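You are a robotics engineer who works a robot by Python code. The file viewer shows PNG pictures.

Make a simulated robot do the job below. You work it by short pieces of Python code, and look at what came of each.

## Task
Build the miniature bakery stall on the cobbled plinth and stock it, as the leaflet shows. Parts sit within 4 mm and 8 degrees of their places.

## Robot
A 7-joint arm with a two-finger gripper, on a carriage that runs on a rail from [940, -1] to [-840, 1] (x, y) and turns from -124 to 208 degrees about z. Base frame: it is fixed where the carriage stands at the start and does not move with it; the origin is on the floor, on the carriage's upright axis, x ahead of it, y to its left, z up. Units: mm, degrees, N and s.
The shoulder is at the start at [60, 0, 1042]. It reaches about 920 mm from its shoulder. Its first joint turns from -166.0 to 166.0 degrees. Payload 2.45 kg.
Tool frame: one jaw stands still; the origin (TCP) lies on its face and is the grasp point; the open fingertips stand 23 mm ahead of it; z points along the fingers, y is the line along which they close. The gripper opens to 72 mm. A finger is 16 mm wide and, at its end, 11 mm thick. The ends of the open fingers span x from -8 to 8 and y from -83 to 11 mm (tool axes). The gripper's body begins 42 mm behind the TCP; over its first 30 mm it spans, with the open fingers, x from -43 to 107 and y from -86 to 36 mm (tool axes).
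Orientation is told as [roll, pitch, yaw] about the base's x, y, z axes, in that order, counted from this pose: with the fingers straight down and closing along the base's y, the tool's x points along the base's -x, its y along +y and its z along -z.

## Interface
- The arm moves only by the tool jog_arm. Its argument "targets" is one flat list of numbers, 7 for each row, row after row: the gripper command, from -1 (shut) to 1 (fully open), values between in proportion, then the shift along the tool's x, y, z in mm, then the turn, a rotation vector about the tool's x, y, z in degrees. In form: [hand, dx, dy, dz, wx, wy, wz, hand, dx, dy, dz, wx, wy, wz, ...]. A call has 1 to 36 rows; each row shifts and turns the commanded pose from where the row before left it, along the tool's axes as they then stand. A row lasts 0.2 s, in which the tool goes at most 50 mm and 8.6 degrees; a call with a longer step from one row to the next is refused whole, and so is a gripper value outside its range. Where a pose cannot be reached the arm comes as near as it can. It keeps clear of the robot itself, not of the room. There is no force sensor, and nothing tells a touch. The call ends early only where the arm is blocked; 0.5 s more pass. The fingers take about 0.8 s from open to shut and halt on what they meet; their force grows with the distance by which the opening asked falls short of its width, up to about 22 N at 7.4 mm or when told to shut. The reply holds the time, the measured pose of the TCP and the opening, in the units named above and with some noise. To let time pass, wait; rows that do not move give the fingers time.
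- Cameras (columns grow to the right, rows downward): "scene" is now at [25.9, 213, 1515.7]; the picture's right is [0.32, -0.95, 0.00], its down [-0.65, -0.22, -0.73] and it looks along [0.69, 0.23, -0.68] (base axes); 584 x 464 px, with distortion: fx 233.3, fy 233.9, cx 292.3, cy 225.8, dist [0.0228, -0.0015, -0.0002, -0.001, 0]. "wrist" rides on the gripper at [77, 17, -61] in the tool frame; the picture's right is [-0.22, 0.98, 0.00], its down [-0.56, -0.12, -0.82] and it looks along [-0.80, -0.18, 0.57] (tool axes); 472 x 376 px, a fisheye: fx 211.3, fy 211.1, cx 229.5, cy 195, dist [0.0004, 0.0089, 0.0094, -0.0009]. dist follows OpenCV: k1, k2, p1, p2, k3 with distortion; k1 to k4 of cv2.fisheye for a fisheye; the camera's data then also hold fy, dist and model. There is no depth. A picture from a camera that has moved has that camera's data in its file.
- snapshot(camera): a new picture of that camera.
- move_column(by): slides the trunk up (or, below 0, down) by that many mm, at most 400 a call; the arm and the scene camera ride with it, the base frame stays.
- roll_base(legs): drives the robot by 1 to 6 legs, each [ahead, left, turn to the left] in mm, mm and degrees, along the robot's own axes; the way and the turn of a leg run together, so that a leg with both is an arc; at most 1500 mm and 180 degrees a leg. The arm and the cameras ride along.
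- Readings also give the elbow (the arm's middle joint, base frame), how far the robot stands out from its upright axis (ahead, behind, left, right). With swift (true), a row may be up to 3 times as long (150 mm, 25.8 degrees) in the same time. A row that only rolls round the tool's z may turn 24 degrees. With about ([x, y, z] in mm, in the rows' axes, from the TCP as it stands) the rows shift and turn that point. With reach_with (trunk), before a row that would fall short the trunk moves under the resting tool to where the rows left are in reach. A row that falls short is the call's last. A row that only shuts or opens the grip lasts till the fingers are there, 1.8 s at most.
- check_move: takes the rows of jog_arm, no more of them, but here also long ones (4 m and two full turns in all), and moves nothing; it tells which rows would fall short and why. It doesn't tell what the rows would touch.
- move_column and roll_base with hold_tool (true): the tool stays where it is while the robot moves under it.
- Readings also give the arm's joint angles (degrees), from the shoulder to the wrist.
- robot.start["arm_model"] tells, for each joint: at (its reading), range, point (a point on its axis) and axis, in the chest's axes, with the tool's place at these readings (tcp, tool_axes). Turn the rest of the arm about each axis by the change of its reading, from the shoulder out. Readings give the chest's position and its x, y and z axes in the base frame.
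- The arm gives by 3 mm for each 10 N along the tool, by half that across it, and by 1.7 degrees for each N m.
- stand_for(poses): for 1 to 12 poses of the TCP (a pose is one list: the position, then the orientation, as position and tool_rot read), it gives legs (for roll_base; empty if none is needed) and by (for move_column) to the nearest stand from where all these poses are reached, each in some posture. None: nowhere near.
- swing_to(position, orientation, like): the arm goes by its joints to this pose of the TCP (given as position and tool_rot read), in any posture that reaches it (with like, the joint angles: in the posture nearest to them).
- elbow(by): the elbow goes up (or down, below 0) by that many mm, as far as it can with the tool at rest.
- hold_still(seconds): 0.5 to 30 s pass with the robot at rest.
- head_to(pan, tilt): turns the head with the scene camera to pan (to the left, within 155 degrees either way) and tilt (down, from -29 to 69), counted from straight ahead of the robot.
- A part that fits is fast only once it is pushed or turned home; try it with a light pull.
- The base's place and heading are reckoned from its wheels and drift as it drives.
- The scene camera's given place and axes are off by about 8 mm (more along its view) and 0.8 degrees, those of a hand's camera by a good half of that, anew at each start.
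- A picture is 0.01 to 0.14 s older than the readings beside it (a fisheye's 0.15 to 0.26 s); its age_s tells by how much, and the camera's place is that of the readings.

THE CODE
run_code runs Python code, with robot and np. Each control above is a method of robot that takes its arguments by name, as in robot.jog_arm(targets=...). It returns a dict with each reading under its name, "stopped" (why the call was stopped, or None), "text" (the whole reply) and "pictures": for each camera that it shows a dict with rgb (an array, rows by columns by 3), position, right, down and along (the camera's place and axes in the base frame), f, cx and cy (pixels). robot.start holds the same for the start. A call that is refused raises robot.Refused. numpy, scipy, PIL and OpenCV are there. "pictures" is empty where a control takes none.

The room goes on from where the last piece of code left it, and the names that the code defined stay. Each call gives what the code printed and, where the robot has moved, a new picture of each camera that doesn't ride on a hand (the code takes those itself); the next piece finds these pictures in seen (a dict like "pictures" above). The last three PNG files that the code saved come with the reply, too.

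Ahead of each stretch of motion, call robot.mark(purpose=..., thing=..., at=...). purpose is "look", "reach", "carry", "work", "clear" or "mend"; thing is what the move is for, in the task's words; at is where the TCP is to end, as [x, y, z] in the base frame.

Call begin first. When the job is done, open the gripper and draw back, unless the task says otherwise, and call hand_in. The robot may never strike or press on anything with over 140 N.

Request:
begin()

```text
The code runs in /workdir/runs/start0.
time_s: 0.0
position: [521.2, 170.6, 1200.6]
tool_rot: [0.0, 0.0, -0.1]
width: 71.9
joint angles: [-24.0, 18.7, -5.1, 83.7, -26.0, 92.8, -8.9]
elbow: [212.2, 65.7, 1413.4]
trunk travel left (down, up): [-525.0, 65.0]
robot x, y, heading: [-0.0, 0.1, 0.1]
stands out: [1150.0, 1050.0, 244.0, 218.0]
chest position: [-0.1, -0.3, 1041.9]
chest axes: [[1.0, 0.0, 0.0], [0.0, 1.0, 0.0], [0.0, 0.0, 1.0]]
head pan, tilt: [18.4, 43.1]
at 0 s; pictures: scene
```

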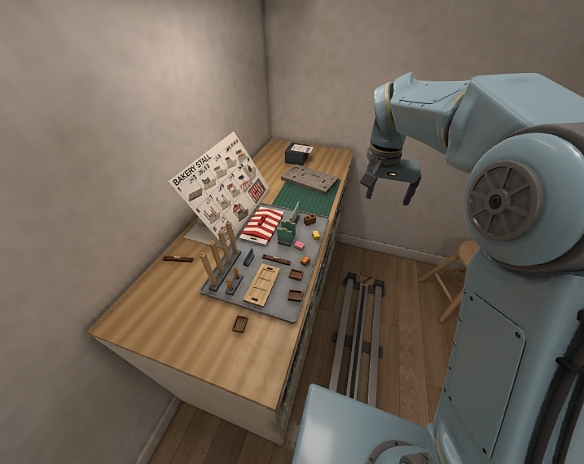

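```python
import json
from PIL import Image
for k,v in robot.start.items():
    if k!='pictures': print(k, v)
print(robot.start['pictures'].keys())
for k,v in robot.start['pictures']['scene'].items():
    if k!='rgb': print(k,v)
r=robot.snapshot(camera='wrist')
print(r['text'])
w=r['pictures']['wrist']
for k,v in w.items():
    if k!='rgb': print(k,v)
Image.fromarray(w['rgb']).resize((472*2,376*2),Image.LANCZOS).save('w0.png')
s=robot.start['pictures']['scene']
Image.fromarray(s['rgb']).crop((150,120,370,350)).resize((220*5,230*5),Image.LANCZOS).save('s0.png')
```

```text
stopped None
text time_s: 0.0
position: [521.2, 170.6, 1200.6]
tool_rot: [0.0, 0.0, -0.1]
width: 71.9
joint angles: [-24.0, 18.7, -5.1, 83.7, -26.0, 92.8, -8.9]
elbow: [212.2, 65.7, 1413.4]
trunk travel left (down, up): [-525.0, 65.0]
robot x, y, heading: [-0.0, 0.1, 0.1]
stands out: [1150.0, 1050.0, 244.0, 218.0]
chest position: [-0.1, -0.3, 1041.9]
chest axes: [[1.0, 0.0, 0.0], [0.0, 1.0, 0.0], [0.0, 0.0, 1.0]]
head pan, tilt: [18.4, 43.1]
time_s 0.0
position [521.2, 170.6, 1200.6]
tool_rot [0.0, 0.0, -0.1]
width 71.9
joint angles [-24.0, 18.7, -5.1, 83.7, -26.0, 92.8, -8.9]
elbow [212.2, 65.7, 1413.4]
trunk travel left (down, up) [-525.0, 65.0]
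robot x, y, heading [-0.0, 0.1, 0.1]
stands out [1150.0, 1050.0, 244.0, 218.0]
chest position [-0.1, -0.3, 1041.9]
chest axes [[1.0, 0.0, 0.0], [0.0, 1.0, 0.0], [0.0, 0.0, 1.0]]
head pan, tilt [18.4, 43.1]
arm_model {'at': [-23.99, 18.73, -5.12, 83.67, -26.02, 92.8, -8.92], 'range': [[-164.0, 164.0], [-84.0, 118.0], [-147.0, 147.0], [2.0, 147.0], [-164.0, 164.0], [-164.0, 164.0], [-172.0, 172.0]], 'point': [[60.0, 0.0, -168.4], [60.0, 0.0, 0.0], [95.7, 15.9, 115.3], [213.4, 64.6, 372.1], [316.8, 100.9, 387.4], [520.6, 170.2, 340.3], [520.6, 170.2, 270.3]], 'axis': [[0.0, 0.0, -1.0], [-0.4066, 0.9136, 0.0], [0.2934, 0.1306, 0.947], [-0.3277, 0.9443, -0.0287], [0.9249, 0.3145, -0.2135], [0.1345, 0.8555, -0.5001], [0.0, 0.0001, -1.0]], 'slides': [False, False, False, False, False, False, False], 'tcp': [520.6, 170.2, 158.7], 'tool_axes': [[-1.0, 0.0002, 0.0], [0.0002, 1.0, 0.0001], [0.0, 0.0001, -1.0]]}
dict_keys(['scene', 'wrist'])
position [  25.9  213.  1515.7]
right [ 0.315  -0.9491  0.    ]
down [-0.648  -0.2151 -0.7306]
along [ 0.6934  0.2301 -0.6828]
f 233.3
cx 292.3
cy 225.8
fy 233.9
dist [ 0.0228 -0.0015 -0.0002 -0.001   0.    ]
model radial
age_s 0.027
taken
position [ 444.9  188.2 1261.6]
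right [ 2.185e-01  9.758e-01 -1.000e-04]
down [ 0.559  -0.1251  0.8197]
along [ 0.7998 -0.1792 -0.5728]
f 211.3
cx 229.5
cy 195.0
fy 211.1
dist [ 0.0004  0.0089  0.0094 -0.0009]
model fisheye
age_s 0.23
at 0 s; pictures: w0.png, s0.png
```

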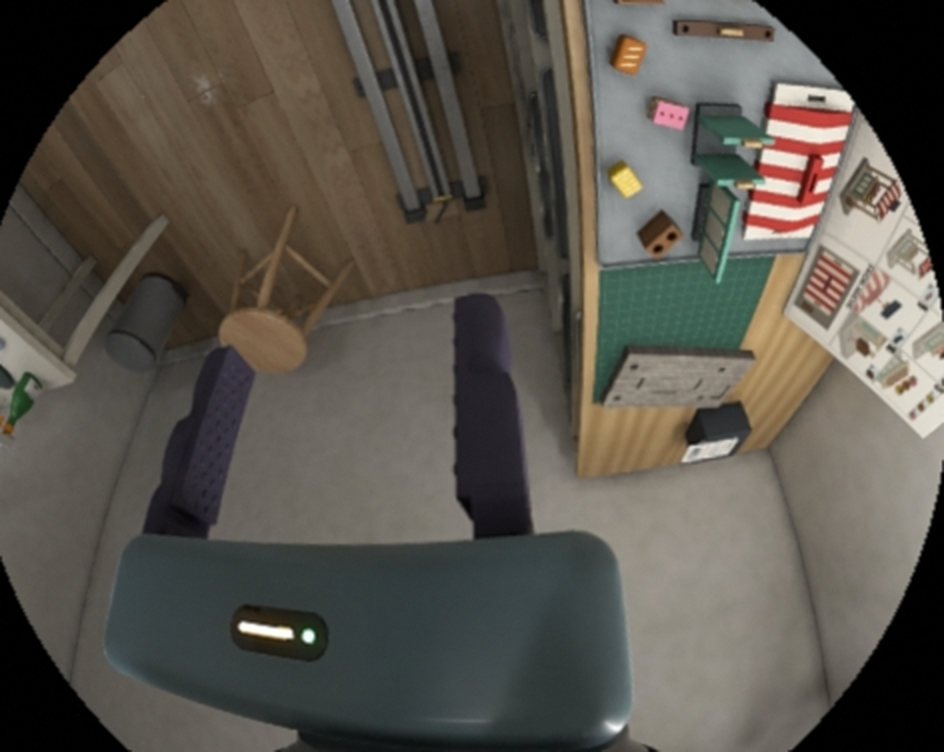

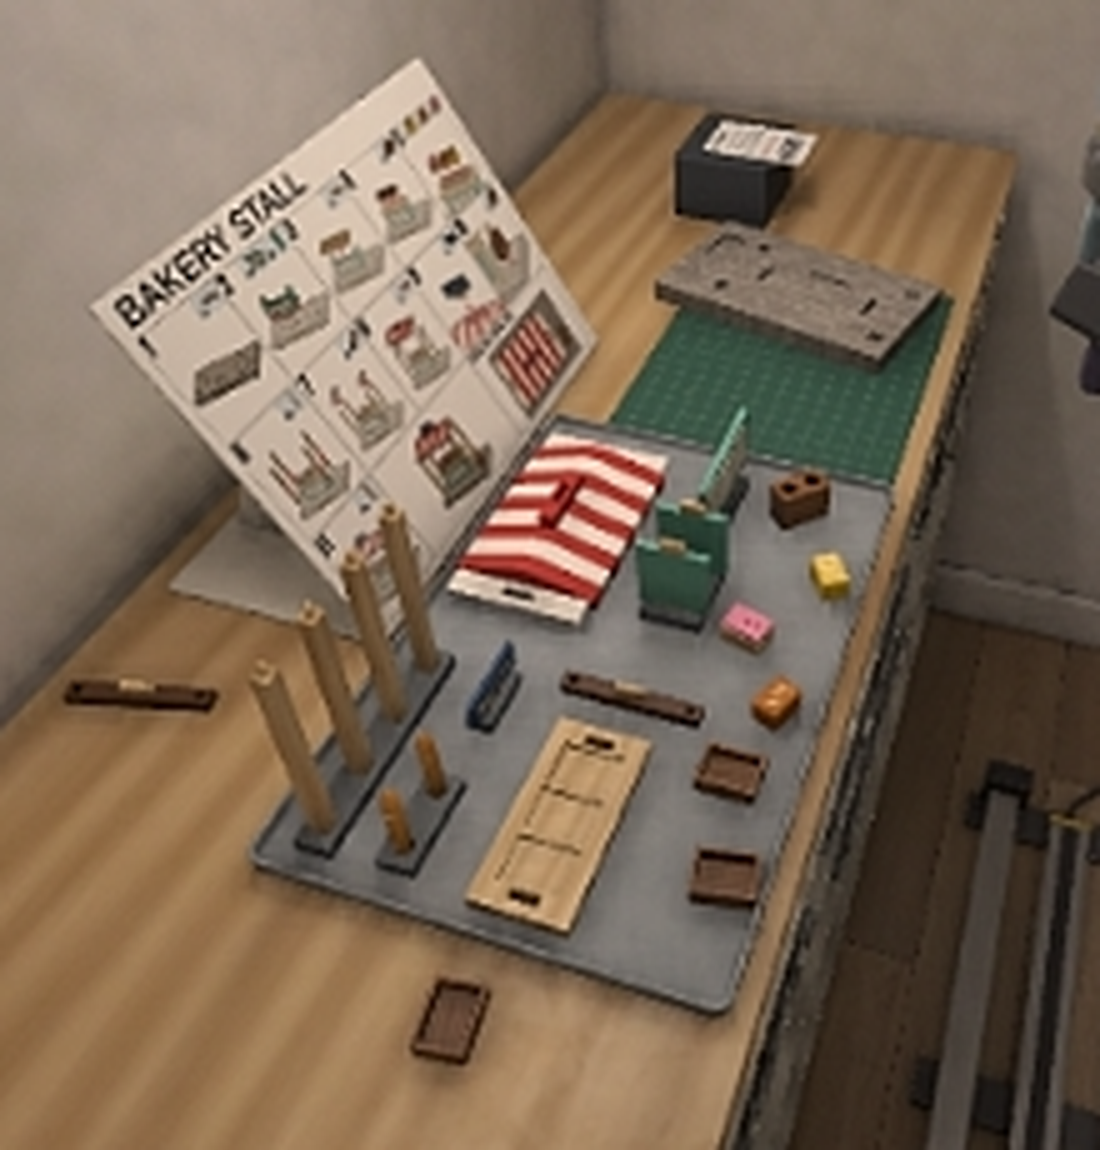

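```python
import cv2, pickle
from scipy.spatial.transform import Rotation as Rot
from PIL import ImageDraw
np.set_printoptions(precision=2,suppress=True,linewidth=160)
def camR(c): return np.array([c['right'],c['down'],c['along']],float)
def Kof(c): return np.array([[c['f'],0,c['cx']],[0,c['fy'],c['cy']],[0,0,1.]])
def proj(c,P):
    P=np.atleast_2d(np.array(P,float)); X=(P-np.array(c['position']))@camR(c).T
    d=np.array(c['dist'],float)
    if c['model']=='fisheye':
        r=np.hypot(X[:,0],X[:,1]); th=np.arctan2(r,X[:,2])
        td=th*(1+d[0]*th**2+d[1]*th**4+d[2]*th**6+d[3]*th**8)
        s=td/np.maximum(r,1e-9)
        return np.c_[c['f']*X[:,0]*s+c['cx'],c['fy']*X[:,1]*s+c['cy']]
    x=X[:,0]/X[:,2]; y=X[:,1]/X[:,2]; r2=x*x+y*y
    k=1+d[0]*r2+d[1]*r2**2+d[4]*r2**3
    xd=x*k+2*d[2]*x*y+d[3]*(r2+2*x*x); yd=y*k+d[2]*(r2+2*y*y)+2*d[3]*x*y
    return np.c_[c['f']*xd+c['cx'],c['fy']*yd+c['cy']]
def ray(c,uv):
    uv=np.atleast_2d(np.array(uv,float)); d=np.array(c['dist'],float)
    if c['model']=='fisheye':
        x=(uv[:,0]-c['cx'])/c['f']; y=(uv[:,1]-c['cy'])/c['fy']; td=np.hypot(x,y); th=td.copy()
        for i in range(20):
            f=th*(1+d[0]*th**2+d[1]*th**4+d[2]*th**6+d[3]*th**8)-td
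            th-=f/(1+3*d[0]*th**2+5*d[1]*th**4+7*d[2]*th**6+9*d[3]*th**8)
        s=np.sin(th)/np.maximum(td,1e-9)
        v=np.c_[x*s,y*s,np.cos(th)]
    else:
        n=cv2.undistortPoints(uv.reshape(-1,1,2),Kof(c),d).reshape(-1,2)
        v=np.c_[n,np.ones(len(n))]; v/=np.linalg.norm(v,axis=1)[:,None]
    return v@camR(c)
def onz(c,uv,z):
    v=ray(c,uv); p=np.array(c['position']); t=(z-p[2])/v[:,2]
    return p+v*t[:,None]
def tri(obs):
    A=np.zeros((3,3)); b=np.zeros(3)
    for c,uv in obs:
        v=ray(c,uv)[0]; M=np.eye(3)-np.outer(v,v); A+=M; b+=M@np.array(c['position'])
    P=np.linalg.solve(A,b)
    return P,[np.round(proj(c,P)[0]-np.array(uv),1).tolist() for c,uv in obs]
S0=robot.start['pictures']['scene']; W0=w
def s0(x,y): return (150+(x+.5)/5-.5,120+(y+.5)/5-.5)
def w0(x,y): return ((x+.5)/2-.5,(y+.5)/2-.5)
for n,a,b in [('yellow',(829,570),(625,178)),('pink',(748,620),(669,113)),('loaf',(778,697),(629,53)),('basket',(800,485),(661,236)),('traycorner',(891,489),(599,266)),('plinth nr',(880,355),(629,352)),('plinth nl',(657,283),(754,354)),('plinth fr',(943,290),(603,404)),('bench corner',(1018,155),(579,477)),('beam',(630,688),(732,33)),('leaf br',(598,340),(785,313)),('leaf tr',(417,58),(922,435))]:
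    print(n,tri([(S0,s0(*a)),(W0,w0(*b))]))
```

```text
yellow (array([663.1 , 322.67, 868.97]), [[1.7, 1.5], [3.9, 1.4]])
pink (array([591.65, 367.52, 869.91]), [[1.6, 1.6], [3.9, 1.7]])
loaf (array([528.87, 326.37, 871.93]), [[1.7, 1.3], [4.0, 1.0]])
basket (array([741.67, 368.21, 876.15]), [[1.5, 2.0], [3.7, 2.4]])
traycorner (array([803.12, 300.31, 842.7 ]), [[1.6, 1.3], [3.3, 1.2]])
plinth nr (array([998.65, 356.08, 840.12]), [[0.8, 1.6], [1.9, 2.0]])
plinth nl (array([1060.62,  620.14,  834.65]), [[0.2, 1.8], [1.0, 2.3]])
plinth fr (array([1192.59,  325.55,  811.37]), [[0.4, 0.9], [0.8, 1.0]])
bench corner (array([1591.95,  289.64,  799.27]), [[0.9, 0.4], [1.1, 0.1]])
beam (array([510.24, 432.19, 862.15]), [[1.1, 1.3], [3.1, 1.5]])
leaf br (array([943.36, 641.12, 836.6 ]), [[0.2, 1.0], [0.7, 1.3]])
leaf tr (array([ 950.65,  802.84, 1099.36]), [[-0.1, 1.1], [0.1, 1.5]])
at 0 s; pictures: none, as the robot has not moved
```

```python
Image.fromarray(S0['rgb']).crop((230,230,584,464)).resize((354*3,234*3),Image.LANCZOS).save('s1.png')
Image.fromarray(S0['rgb']).crop((160,125,275,250)).resize((115*9,125*9),Image.BICUBIC).save('s2.png')
for n,uv in [('stray crate',(240,324)),('stray beam',(178,259)),('tray nl',(200,291)),('tray nr',(295,322)),('tray fr',(328,217)),('tray fl',(261,203)),('bench nr',(276,410)),('bench nl',(88,333)),('bench fr',(353,150.5)),('bench fl',(271,139)),('plinth',(310,178))]:
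    print(n,onz(S0,uv,850))
for poses in [[[1090,480,950,0,0,90]],[[1090,480,950,0,0,0]],[[1090,480,950,0,0,0],[450,450,900,0,0,0]],[[1090,480,950,0,0,90],[450,450,900,0,0,90]],[[1130,580,950,0,0,90],[400,550,900,0,0,90],[400,330,900,0,0,90]]]:
    print(poses, robot.stand_for(poses=poses))
```

```text
stray crate [[263.48 449.98 850.  ]]
stray beam [[406.06 773.3  850.  ]]
tray nl [[319.14 621.73 850.  ]]
tray nr [[318.35 301.68 850.  ]]
tray fr [[803.99 307.44 850.  ]]
tray fl [[803.31 624.66 850.  ]]
bench nr [[115.37 281.   850.  ]]
bench nl [[113.38 836.26 850.  ]]
bench fr [[1485.18  291.46  850.  ]]
bench fl [[1484.8   851.54  850.  ]]
plinth [[1085.7   465.02  850.  ]]
[[1090, 480, 950, 0, 0, 90]] {'stopped': None, 'text': 'legs: [[750.0, -0.7, 0.0]]\nby: 0.0', 'legs': [[750.0, -0.7, 0.0]], 'by': 0.0, 'pictures': {}}
[[1090, 480, 950, 0, 0, 0]] {'stopped': None, 'text': 'legs: [[750.0, -0.7, 0.0]]\nby: 0.0', 'legs': [[750.0, -0.7, 0.0]], 'by': 0.0, 'pictures': {}}
[[1090, 480, 950, 0, 0, 0], [450, 450, 900, 0, 0, 0]] {'stopped': None, 'text': 'legs: [[750.0, -0.7, 0.0]]\nby: 0.0', 'legs': [[750.0, -0.7, 0.0]], 'by': 0.0, 'pictures': {}}
[[1090, 480, 950, 0, 0, 90], [450, 450, 900, 0, 0, 90]] {'stopped': None, 'text': 'legs: [[750.0, -0.7, 0.0]]\nby: 0.0', 'legs': [[750.0, -0.7, 0.0]], 'by': 0.0, 'pictures': {}}
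[[1130, 580, 950, 0, 0, 90], [400, 550, 900, 0, 0, 90], [400, 330, 900, 0, 0, 90]] {'stopped': None, 'text': 'legs: [[676.0, -0.7, 0.0], [0.0, 0.0, 15.0]]\nby: 0.0', 'legs': [[676.0, -0.7, 0.0], [0.0, 0.0, 15.0]], 'by': 0.0, 'pictures': {}}
at 0 s; pictures: scene, s1.png, s2.png
```

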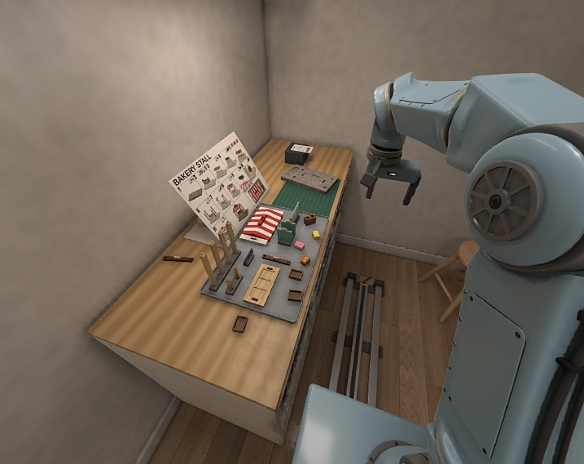

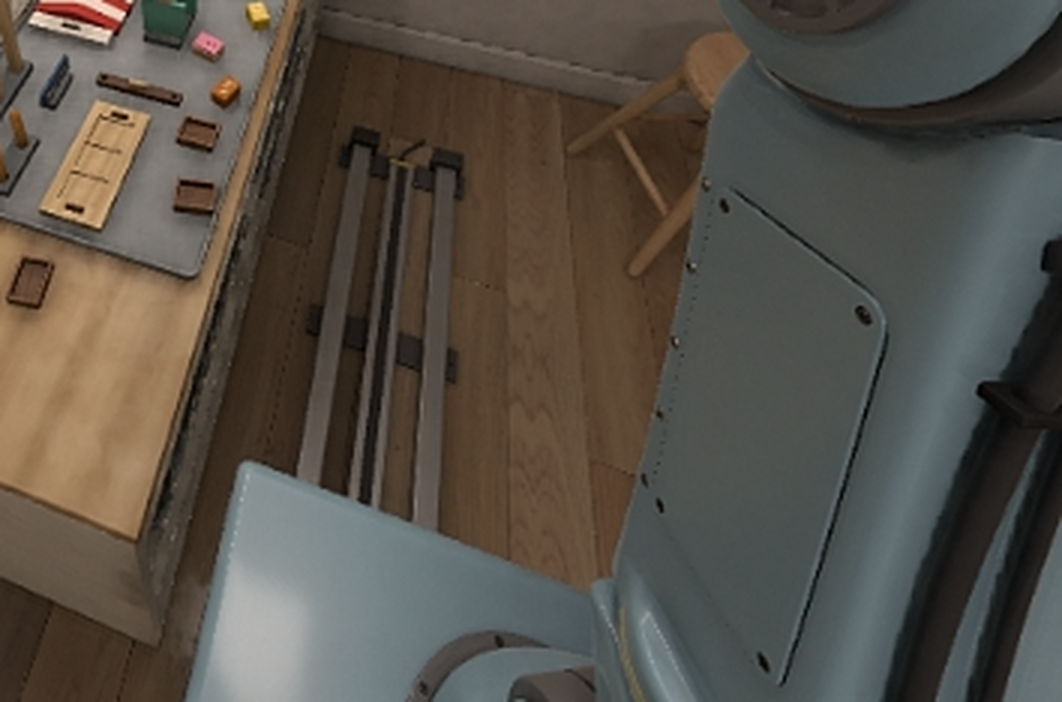

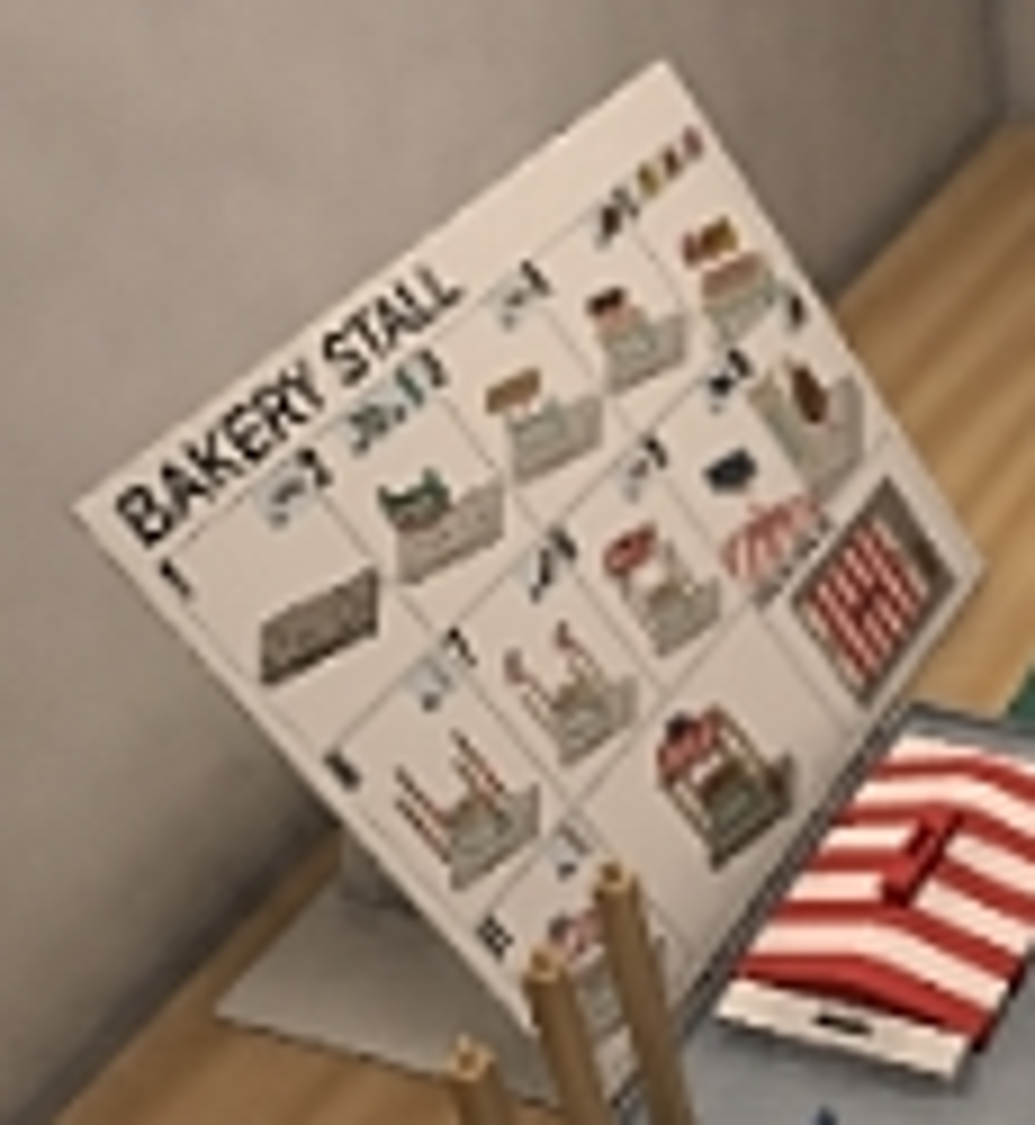

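```python
for poses in [[[406,773,870,0,0,60]],[[406,773,870,0,0,60],[1100,560,1000,0,0,60]],[[263,450,870,0,0,90],[1130,590,1020,0,0,90],[330,600,1000,0,0,90],[700,330,870,0,0,90]]]:
    print(poses, robot.stand_for(poses=poses)['text'])
for z in (850,800,780,750,700,600):
    print(z,onz(S0,[(311,384),(430,428),(293,463)],z))
```

```text
[[406, 773, 870, 0, 0, 60]] legs: None
by: None
[[406, 773, 870, 0, 0, 60], [1100, 560, 1000, 0, 0, 60]] legs: None
by: None
[[263, 450, 870, 0, 0, 90], [1130, 590, 1020, 0, 0, 90], [330, 600, 1000, 0, 0, 90], [700, 330, 870, 0, 0, 90]] legs: None
by: None
850 [[187.4  218.8  850.  ]
 [193.13 -43.65 850.  ]
 [ 49.84 218.97 850.  ]]
800 [[199.53 219.23 800.  ]
 [205.69 -62.92 800.  ]
 [ 51.63 219.42 800.  ]]
780 [[204.38 219.41 780.  ]
 [210.71 -70.63 780.  ]
 [ 52.35 219.59 780.  ]]
750 [[211.66 219.67 750.  ]
 [218.25 -82.2  750.  ]
 [ 53.43 219.86 750.  ]]
700 [[ 223.79  220.1   700.  ]
 [ 230.81 -101.48  700.  ]
 [  55.23  220.31  700.  ]]
600 [[ 248.05  220.97  600.  ]
 [ 255.93 -140.03  600.  ]
 [  58.83  221.21  600.  ]]
at 0 s; pictures: scene
```

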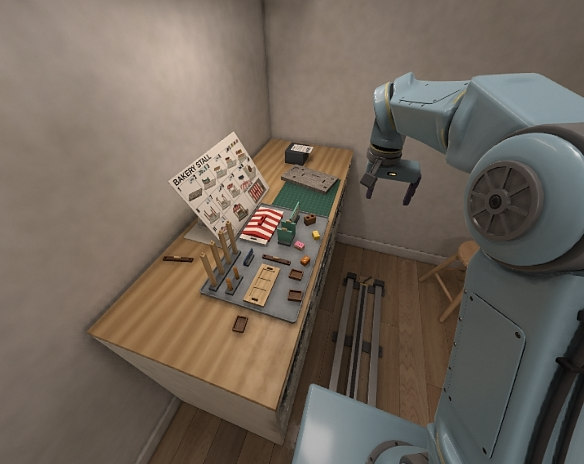

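```python
for y in (620,660,680,700,720,740,760):
    print(y, robot.stand_for(poses=[[700,y,870,0,0,90]])['text'].replace('\n',' '))
for poses in [[[263,450,870,0,0,90],[1130,590,1020,0,0,90]],[[330,600,1000,0,0,90],[1130,590,1020,0,0,90]],[[330,600,1000,0,0,90],[1100,560,1000,0,0,90]],[[406,773,870,0,-25,90]],[[406,773,870,-25,0,90]],[[406,773,870,25,0,90]],[[406,773,870,0,25,90]]]:
    print(poses, robot.stand_for(poses=poses)['text'].replace('\n',' '))
R0=np.diag([-1.,1,-1])
def R_from_rpy(rpy): return Rot.from_euler('xyz',rpy,degrees=True).as_matrix()@R0
def rpy_from_R(R): return Rot.from_matrix(R@R0.T).as_euler('xyz',degrees=True)
# radial reach straight ahead
for x in (700,740,760,780,790,800):
    d=np.array([x,0,870])-np.array([521.2,170.6,1200.6]); dt=R0.T@d
    print(x,robot.check_move(targets=[1,*dt,0,0,0])['text'])
```

```text
620 legs: [[601.0, -0.6, 0.0], [0.0, 0.0, 15.0]] by: 0.0
660 legs: [[526.0, -0.5, 0.0], [0.0, 0.0, 15.0]] by: 0.0
680 legs: [[526.0, -0.5, 0.0], [0.0, 0.0, 15.0]] by: 0.0
700 legs: [[526.0, -0.5, 0.0], [0.0, 0.0, 15.0]] by: 0.0
720 legs: [[601.0, -0.6, 0.0], [0.0, 0.0, 90.0]] by: 0.0
740 legs: [[601.0, -0.6, 0.0], [0.0, 0.0, 90.0]] by: 0.0
760 legs: None by: None
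[[263, 450, 870, 0, 0, 90], [1130, 590, 1020, 0, 0, 90]] legs: [[750.0, -0.7, 0.0], [0.0, 0.0, 90.0]] by: 0.0
[[330, 600, 1000, 0, 0, 90], [1130, 590, 1020, 0, 0, 90]] legs: None by: None
[[330, 600, 1000, 0, 0, 90], [1100, 560, 1000, 0, 0, 90]] legs: [[676.0, -0.7, 0.0], [0.0, 0.0, 90.0]] by: 0.0
[[406, 773, 870, 0, -25, 90]] legs: [[226.0, -0.2, 0.0], [0.0, 0.0, 15.0]] by: 0.0
[[406, 773, 870, -25, 0, 90]] legs: None by: None
[[406, 773, 870, 25, 0, 90]] legs: None by: None
[[406, 773, 870, 0, 25, 90]] legs: None by: None
700 every row is in reach
740 every row is in reach
760 every row is in reach
780 every row is in reach
790 every row is in reach
800 would fall short: row 1 (row 1: the arm is stretched; short by 9.0 mm and 0.0 degrees; no clear posture reaches the last pose from here; it does with the tool turned by [21.0, -21.0, 0.0] degrees about the base axes; with reach_with the robot looks for a place from which the rows are in reach)
at 0 s; pictures: scene
```

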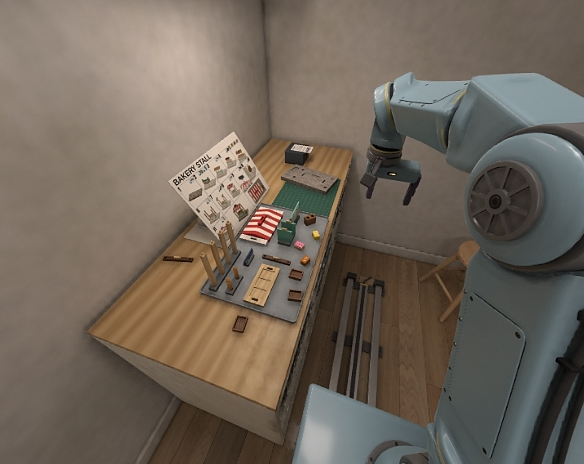

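```python
robot.mark(purpose='look',thing='free room beside the bench for turning',at=[521,171,1200])
r=robot.head_to(pan=80,tilt=40)
print(r['text'])
```

```text
time_s: 1.7
position: [521.2, 170.6, 1200.6]
tool_rot: [0.0, 0.0, -0.1]
width: 71.9
joint angles: [-24.0, 18.7, -5.1, 83.7, -26.0, 92.8, -8.9]
elbow: [212.2, 65.7, 1413.4]
trunk travel left (down, up): [-525.0, 65.0]
robot x, y, heading: [-0.0, 0.1, 0.1]
stands out: [1150.0, 1050.0, 294.0, 218.0]
chest position: [-0.1, -0.3, 1041.9]
chest axes: [[1.0, 0.0, 0.0], [0.0, 1.0, 0.0], [0.0, 0.0, 1.0]]
head pan, tilt: [80.0, 39.9]
at 2 s; pictures: scene
```

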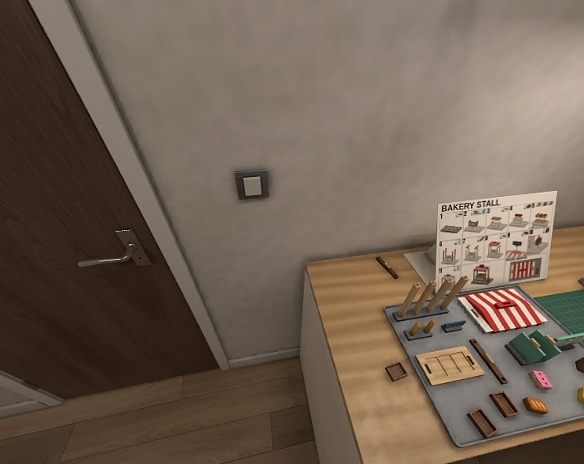

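```python
S1=seen['scene']
print({k:v for k,v in S1.items() if k!='rgb'})
Image.fromarray(S1['rgb']).crop((360,180,584,450)).resize((224*4,270*4),Image.LANCZOS).save('s1.png')
robot.mark(purpose='look',thing='leaflet and parts from the working stand',at=[520,521,1200])
r=robot.roll_base(legs=[[-120,0,0],[0,0,90],[0,-810,0]])
print(r['text'])
r=robot.head_to(pan=-15,tilt=48)
print(r['text'])
r=robot.snapshot(camera='wrist'); W1=r['pictures']['wrist']
Image.fromarray(W1['rgb']).resize((472*2,376*2),Image.LANCZOS).save('w1.png')
```

```text
{'position': array([ -43.8,  276.2, 1520.7]), 'right': array([ 0.98, -0.17,  0.  ]), 'down': array([-0.11, -0.63, -0.77]), 'along': array([ 0.13,  0.76, -0.64]), 'f': 233.3, 'cx': 292.3, 'cy': 225.8, 'fy': 233.9, 'dist': array([ 0.02, -0.  , -0.  , -0.  ,  0.  ]), 'model': 'radial', 'age_s': 0.055}
time_s: 11.0
position: [503.2, 517.0, 1200.8]
tool_rot: [0.1, 0.0, 91.2]
width: 71.9
joint angles: [-24.0, 18.7, -5.1, 83.7, -26.0, 92.8, -8.9]
elbow: [615.6, 212.7, 1412.3]
trunk travel left (down, up): [-525.0, 65.0]
robot x, y, heading: [683.8, -2.4, 91.2]
stands out: [570.0, 228.0, 1736.0, 469.0]
chest position: [682.6, -1.4, 1041.6]
chest axes: [[-0.0186, 0.9998, 0.0001], [-0.9998, -0.0186, 0.0], [0.0, -0.0001, 1.0]]
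head pan, tilt: [80.0, 39.9]
time_s: 13.1
position: [503.5, 517.2, 1200.7]
tool_rot: [0.1, 0.0, 91.2]
width: 71.9
joint angles: [-24.0, 18.7, -5.1, 83.7, -26.0, 92.8, -8.9]
elbow: [615.6, 212.7, 1412.3]
trunk travel left (down, up): [-525.0, 65.0]
robot x, y, heading: [684.1, -2.4, 91.2]
stands out: [570.0, 228.0, 1736.0, 468.0]
chest position: [682.9, -1.3, 1041.6]
chest axes: [[-0.0186, 0.9998, 0.0], [-0.9998, -0.0186, 0.0], [0.0, 0.0, 1.0]]
head pan, tilt: [-14.9, 48.0]
at 13 s; pictures: scene, s1.png, w1.png
```

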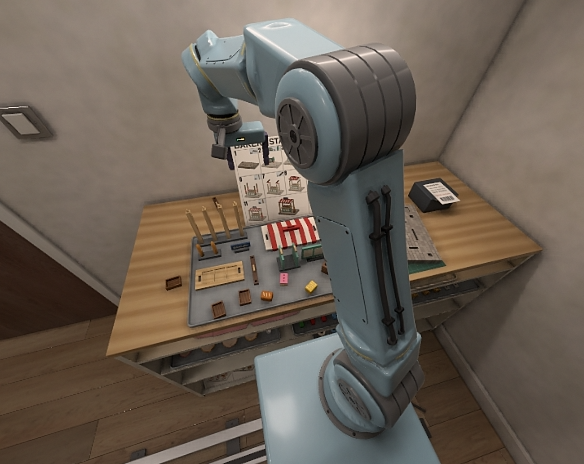

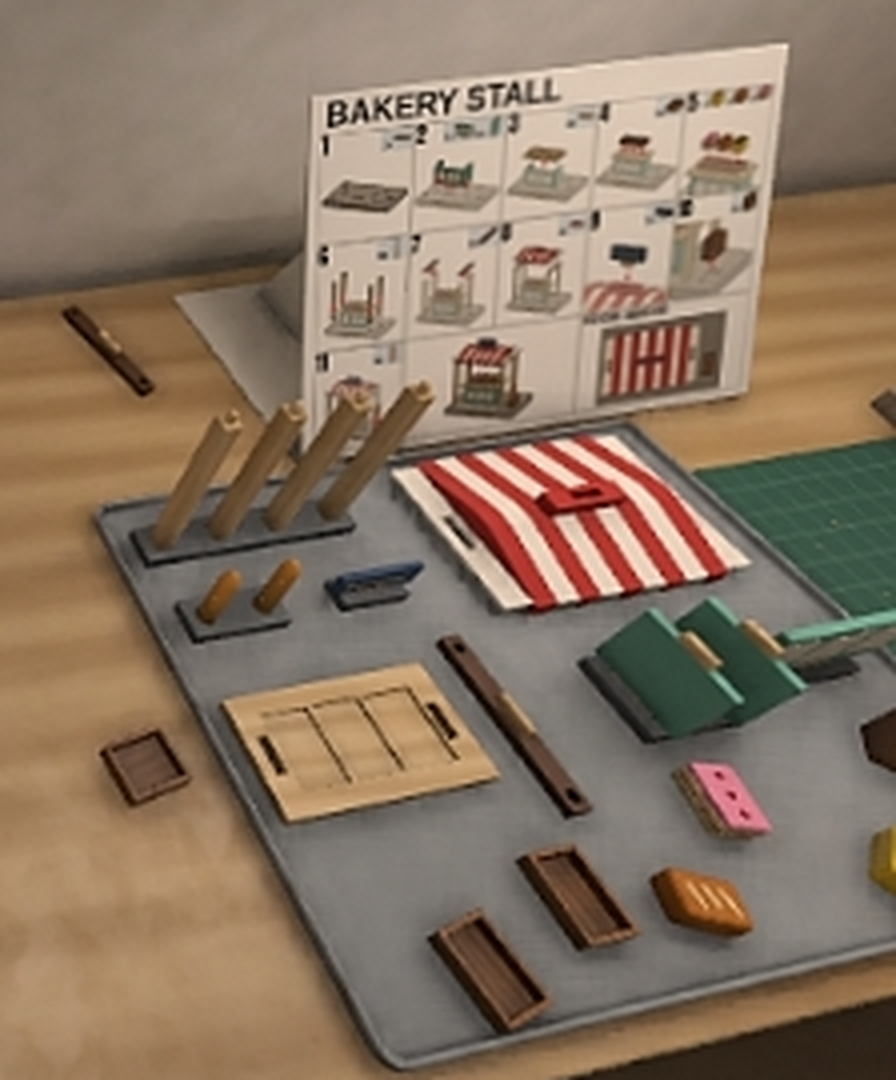

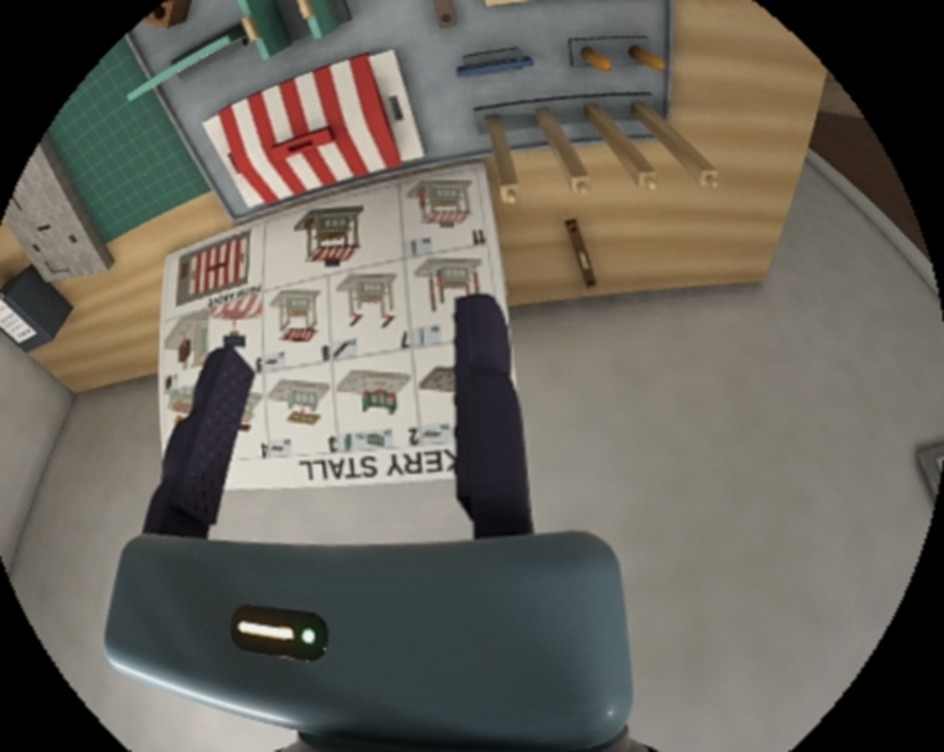

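```python
S2=seen['scene']
LOG=[]   # wrist pictures with readings
def rd(r): return dict(p=np.array(r['position'],float),R=R_from_rpy(r['tool_rot']),w=r['width'],q=np.array(r['joint angles']))
print(r.keys())
def w1(x,y): return ((x+.5)/2-.5,(y+.5)/2-.5)
def s1(x,y): return (360+(x+.5)/4-.5,180+(y+.5)/4-.5)
for n,a,b in [('leaf tl',(313,95),(533,483)),('leaf br',(748,397),(166,256)),('leaf bl',(300,452),(486,165)),('post1',(232,418),(709,179)),('post4',(422,388),(510,195)),('beam',(110,345),(582,260)),('tray fl',(97,512),(672,146)),('tray fr',(632,425),(232,221))]:
    print(n,tri([(S1,s1(*a)),(W1,w1(*b))]))
print(onz(W1,[w1(166,256),w1(486,165),w1(766,283),w1(75,392)],850))
```

```text
dict_keys(['stopped', 'text', 'taken', 'pictures'])
leaf tl (array([ 491.81,  778.52, 1121.09]), [[0.6, -1.2], [0.6, -2.1]])
leaf br (array([968.72, 647.19, 812.62]), [[1.3, 0.6], [0.9, 0.6]])
leaf bl (array([498.12, 635.12, 852.01]), [[1.1, 2.0], [1.0, 3.0]])
post1 (array([ 341.69,  581.77, 1011.65]), [[0.5, 1.3], [0.4, 2.3]])
post4 (array([ 482.58,  584.65, 1008.75]), [[0.6, 1.1], [0.6, 2.2]])
beam (array([401.71, 775.07, 849.13]), [[0.1, 0.5], [0.1, 0.7]])
tray fl (array([305.  , 618.02, 860.33]), [[-0.2, -0.7], [-0.1, -1.0]])
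tray fr (array([814.44, 627.6 , 831.62]), [[1.1, 0.9], [0.9, 1.0]])
[[ 930.23  627.18  850.  ]
 [ 499.05  628.86  850.  ]
 [ 113.69  837.29  850.  ]
 [1498.5   840.57  850.  ]]
at 13 s; pictures: none, as the robot has not moved
```

```python
from scipy.spatial.transform import Slerp
from scipy.ndimage import uniform_filter1d
class St: pass
st=St()
st.p=np.array([503.4,517.1,1200.7]); st.R=R_from_rpy([0.1,0,91.2]); st.g=1.0; st.last=None
def G(mm): return float(np.clip(mm/36.-1,-1,1))
def Ryaw(yaw,tilt=0,side=0):
    # tool down, yaw about base z; tilt>0 leans fingers toward tool -x (away from the camera); side about tool x
    return R_from_rpy([0,0,yaw])@Rot.from_euler('y',-tilt,degrees=True).as_matrix()@Rot.from_euler('x',side,degrees=True).as_matrix()
def plan(wps,v=44,w=7.8,sm=2.0):
    P=[st.p.copy()]; Rs=[st.R.copy()]; Gs=[st.g]; T=[0.]
    for wp in wps:
        p=np.array(wp[0],float) if wp[0] is not None else P[-1]
        R=wp[1] if len(wp)>1 and wp[1] is not None else Rs[-1]
        g=G(wp[2]) if len(wp)>2 and wp[2] is not None else Gs[-1]
        vv=wp[3] if len(wp)>3 else v
        dt=max(np.linalg.norm(p-P[-1])/vv,np.degrees(Rot.from_matrix(Rs[-1].T@R).magnitude())/w,1e-3)
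        P.append(p);Rs.append(R);Gs.append(g);T.append(T[-1]+dt)
    T=np.array(T);P=np.array(P)
    n=int(np.ceil(T[-1]+sm-1e-6)); n=max(n,1)
    h=0.02; tt=np.arange(-sm-h,T[-1]+sm+2*h,h); tc=np.clip(tt,0,T[-1])
    pp=np.c_[[np.interp(tc,T,P[:,i]) for i in range(3)]].T
    qq=Slerp(T,Rot.from_matrix(np.array(Rs)))(tc).as_quat()
    for i in range(1,len(qq)):
        if qq[i]@qq[i-1]<0: qq[i]*=-1
    if sm>0:
        k=int(sm/h)//2*2-1; pp=uniform_filter1d(pp,k,axis=0,mode='nearest'); qq=uniform_filter1d(qq,k,axis=0,mode='nearest')
    ts=np.linspace(-sm/2,T[-1]+sm/2,n+1)[1:]
    out=[]
    for t in ts:
        p=np.array([np.interp(t,tt,pp[:,i]) for i in range(3)]); q=np.array([np.interp(t,tt,qq[:,i]) for i in range(4)])
        j=min(max(int(np.searchsorted(T,t)),1),len(T)-1)
        out.append([p,Rot.from_quat(q).as_matrix(),Gs[j]])
    out[-1]=[P[-1],Rs[-1],Gs[-1]]
    return out
def torows(poses):
    p,R=st.p,st.R; rows=[]
    for p2,R2,g in poses:
        rows.append([g,*(R.T@(p2-p)),*Rot.from_matrix(R.T@R2).as_rotvec(degrees=True)]); p,R=p2,R2
    return rows
def flat(rows): return [round(float(x),4) for r in rows for x in r]
def check(wps,**k):
    rows=torows(plan(wps,**k)); return len(rows),robot.check_move(targets=flat(rows[:36]))['text']
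def send(poses,quiet=False):
    for i in range(0,len(poses),36):
        ch=poses[i:i+36]; r=robot.jog_arm(targets=flat(torows(ch)))
        st.p,st.R,st.g=ch[-1][0].copy(),ch[-1][1].copy(),ch[-1][2]; st.last=r; m=rd(r); st.m=m
        e=m['p']-st.p; a=Rot.from_matrix(m['R']@st.R.T).as_rotvec(degrees=True)
        if r['stopped'] or np.linalg.norm(e)>12:
            print('!!STOPPED/SHORT',r['stopped'],r['text']); raise RuntimeError('stopped')
    if not quiet: print('t',r['time_s'],'at',m['p'],r['tool_rot'],'err',e,a,'w',m['w'],'q',m['q'])
    return r
def go(wps,quiet=False,**k):
    poses=plan(wps,**k)
    t=robot.check_move(targets=flat(torows(poses)[:36]))['text']
    if 'every row is in reach' not in t: raise RuntimeError(t)
    return send(poses,quiet)
def snap(name,n=4,save=True,scale=2):
    cs=[robot.snapshot(camera='wrist')['pictures']['wrist'] for i in range(n)]
    c=dict(cs[-1]); c['rgb']=np.mean([x['rgb'].astype(np.float32) for x in cs[min(1,n-1):]],axis=0)
    for k in ('position','right','down','along'): c[k]=np.mean([x[k] for x in cs],axis=0)
    c['name']=name; c['cmd']=(st.p.copy(),st.R.copy()); c['m']=getattr(st,'m',None); V[name]=c
    if save: Image.fromarray(np.clip(c['rgb'],0,255).astype(np.uint8)).resize((472*scale,376*scale),Image.LANCZOS).save(name+'.png')
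    return c
V={}
snap('v0',save=False)
CAM_T=np.array([76.5,17.4,-61.])
nL=np.array([0,-.866,.5])
def leafpt(x,s): return np.array([x,630+0.5*s,855+.866*s])
RA=R_from_rpy([0,0,90])@Rot.from_euler('y',-33,degrees=True).as_matrix()@Rot.from_euler('z',-12.6,degrees=True).as_matrix()
print(RA[:,2], RA@np.array([-.8,-.18,.57]))
pA=leafpt(625,175)+nL*165-RA@CAM_T
print(pA, (pA+RA@np.array([-8,-83,23])-leafpt(0,0))@nL,(pA+RA@np.array([-8,11,23])-leafpt(0,0))@nL)
print(check([(pA,RA)]))
```

```text
[ 0.    0.54 -0.84] [ 0.    1.   -0.03]
[ 625.29  673.63 1080.62] 42.77015655395695 52.07900583928349
(8, 'every row is in reach')
at 13 s; pictures: scene
```

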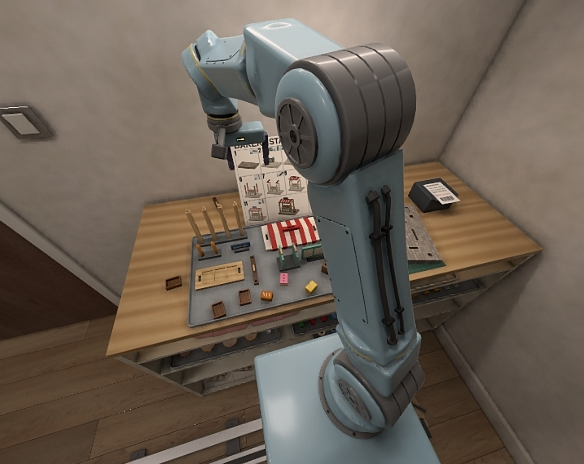

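```python
RA=R_from_rpy([0,0,90])@Rot.from_euler('y',-15,degrees=True).as_matrix()@Rot.from_euler('z',-12.6,degrees=True).as_matrix()
pA=leafpt(610,165)+nL*172-RA@CAM_T
print(pA, (pA+RA@np.array([-8,-83,23])-leafpt(0,0))@nL,(pA+RA@np.array([-43,-86,-42])-leafpt(0,0))@nL)
robot.mark(purpose='look',thing='leaflet',at=pA.tolist())
go([(pA,RA)])
c=snap('v1',n=8)
def rect(c,o,ex,ey,W,H,s):
    u,v=np.meshgrid((np.arange(int(W*s))+.5)/s,(np.arange(int(H*s))+.5)/s)
    P=np.array(o,float)+u.reshape(-1,1)*np.array(ex,float)+v.reshape(-1,1)*np.array(ey,float)
    uv=proj(c,P).astype(np.float32).reshape(u.shape+(2,))
    return np.clip(cv2.remap(c['rgb'].astype(np.float32),uv[...,0],uv[...,1],cv2.INTER_CUBIC),0,255).astype(np.uint8)
Image.fromarray(rect(c,leafpt(480,320),[1,0,0],[0,-.5,-.866],470,340,3)).save('l1.png')
```

```text
[ 610.29  655.12 1045.27] 38.80028195058974 60.1471902605617
t 15.1 at [ 610.7  654.4 1044.7] [-3.6, -14.4, 102.7] err [ 0.41 -0.72 -0.57] [-0.17 -0.29 -0.39] w 71.9 q [ -9.   33.8  -4.   87.8 -13.3  51.  -18.8]
at 15 s; pictures: scene, v1.png, l1.png
```

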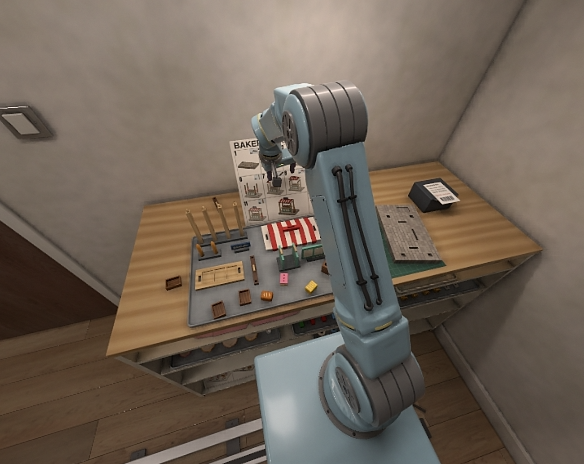

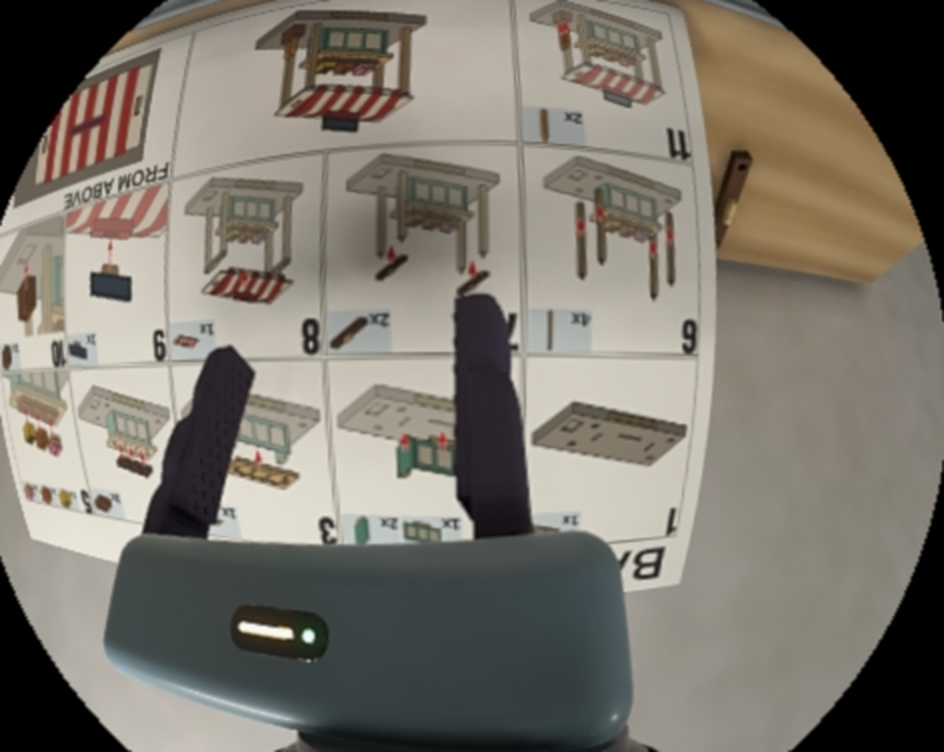

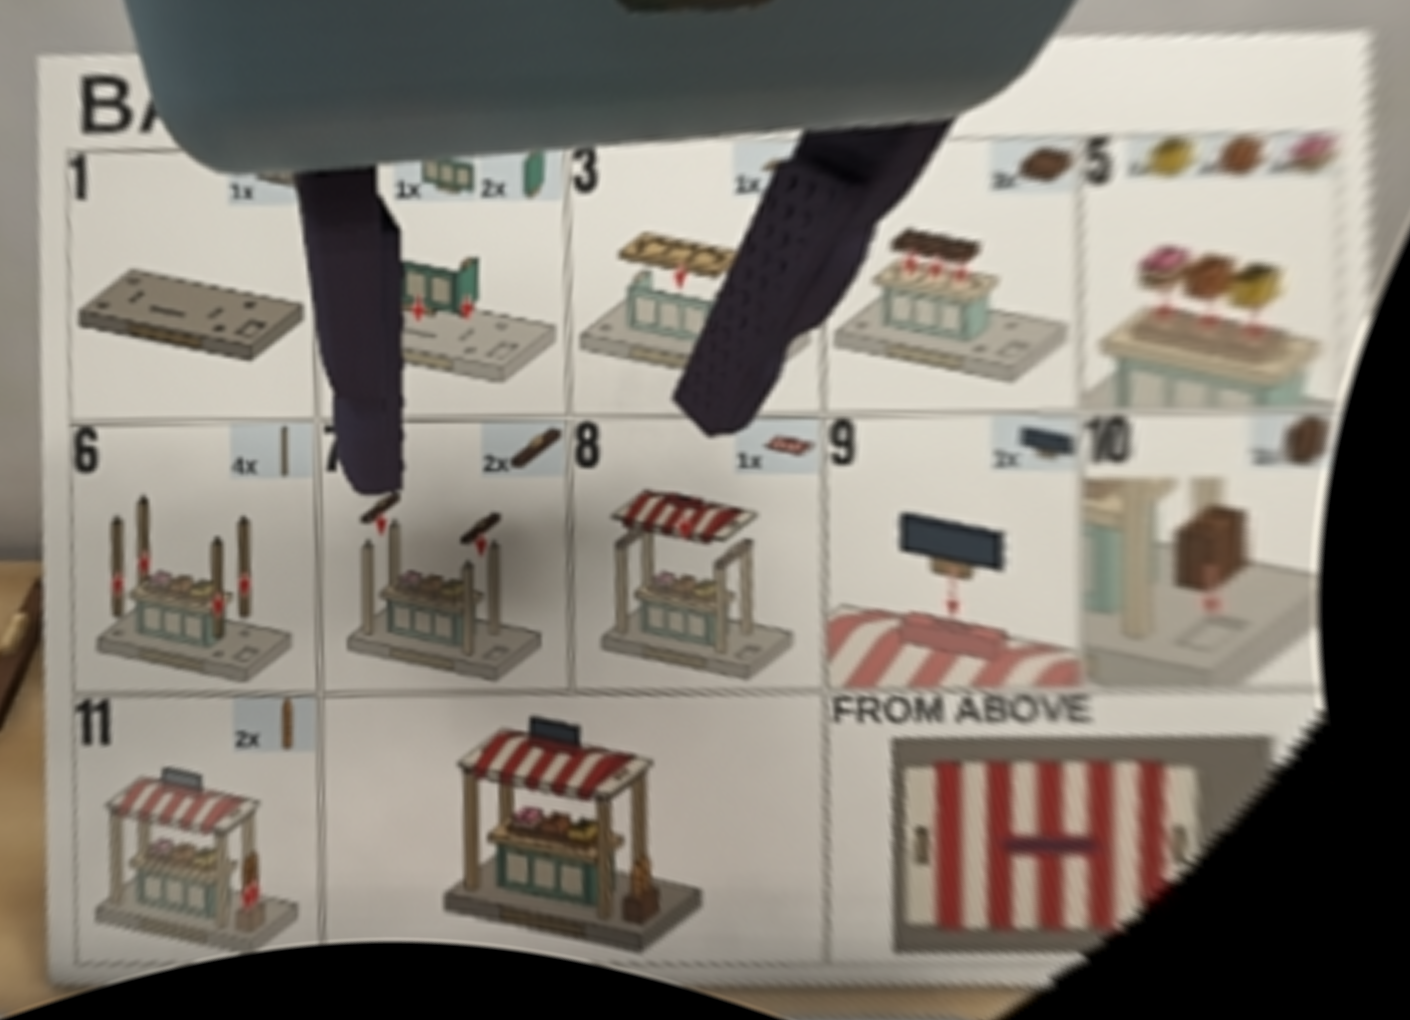

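```python
Image.fromarray(rect(V['v1'],leafpt(500,275),[1,0,0],[0,-.5,-.866],260,280,5)).save('l0.png')
pB=leafpt(800,170)+nL*172-RA@CAM_T
robot.mark(purpose='look',thing='leaflet',at=pB.tolist())
go([(pB,RA)])
c=snap('v2',n=8,save=False)
Image.fromarray(rect(c,leafpt(660,280),[1,0,0],[0,-.5,-.866],290,290,5)).save('l2.png')
```

```text
t 16.9 at [ 800.7  657.2 1050.6] [-3.4, -14.5, 102.8] err [ 0.41 -0.42  1.  ] [-0.12 -0.08 -0.24] w 71.9 q [ 12.9  34.7  -0.4  85.1  -9.9  53.2 -41. ]
at 17 s; pictures: scene, l0.png, l2.png
```

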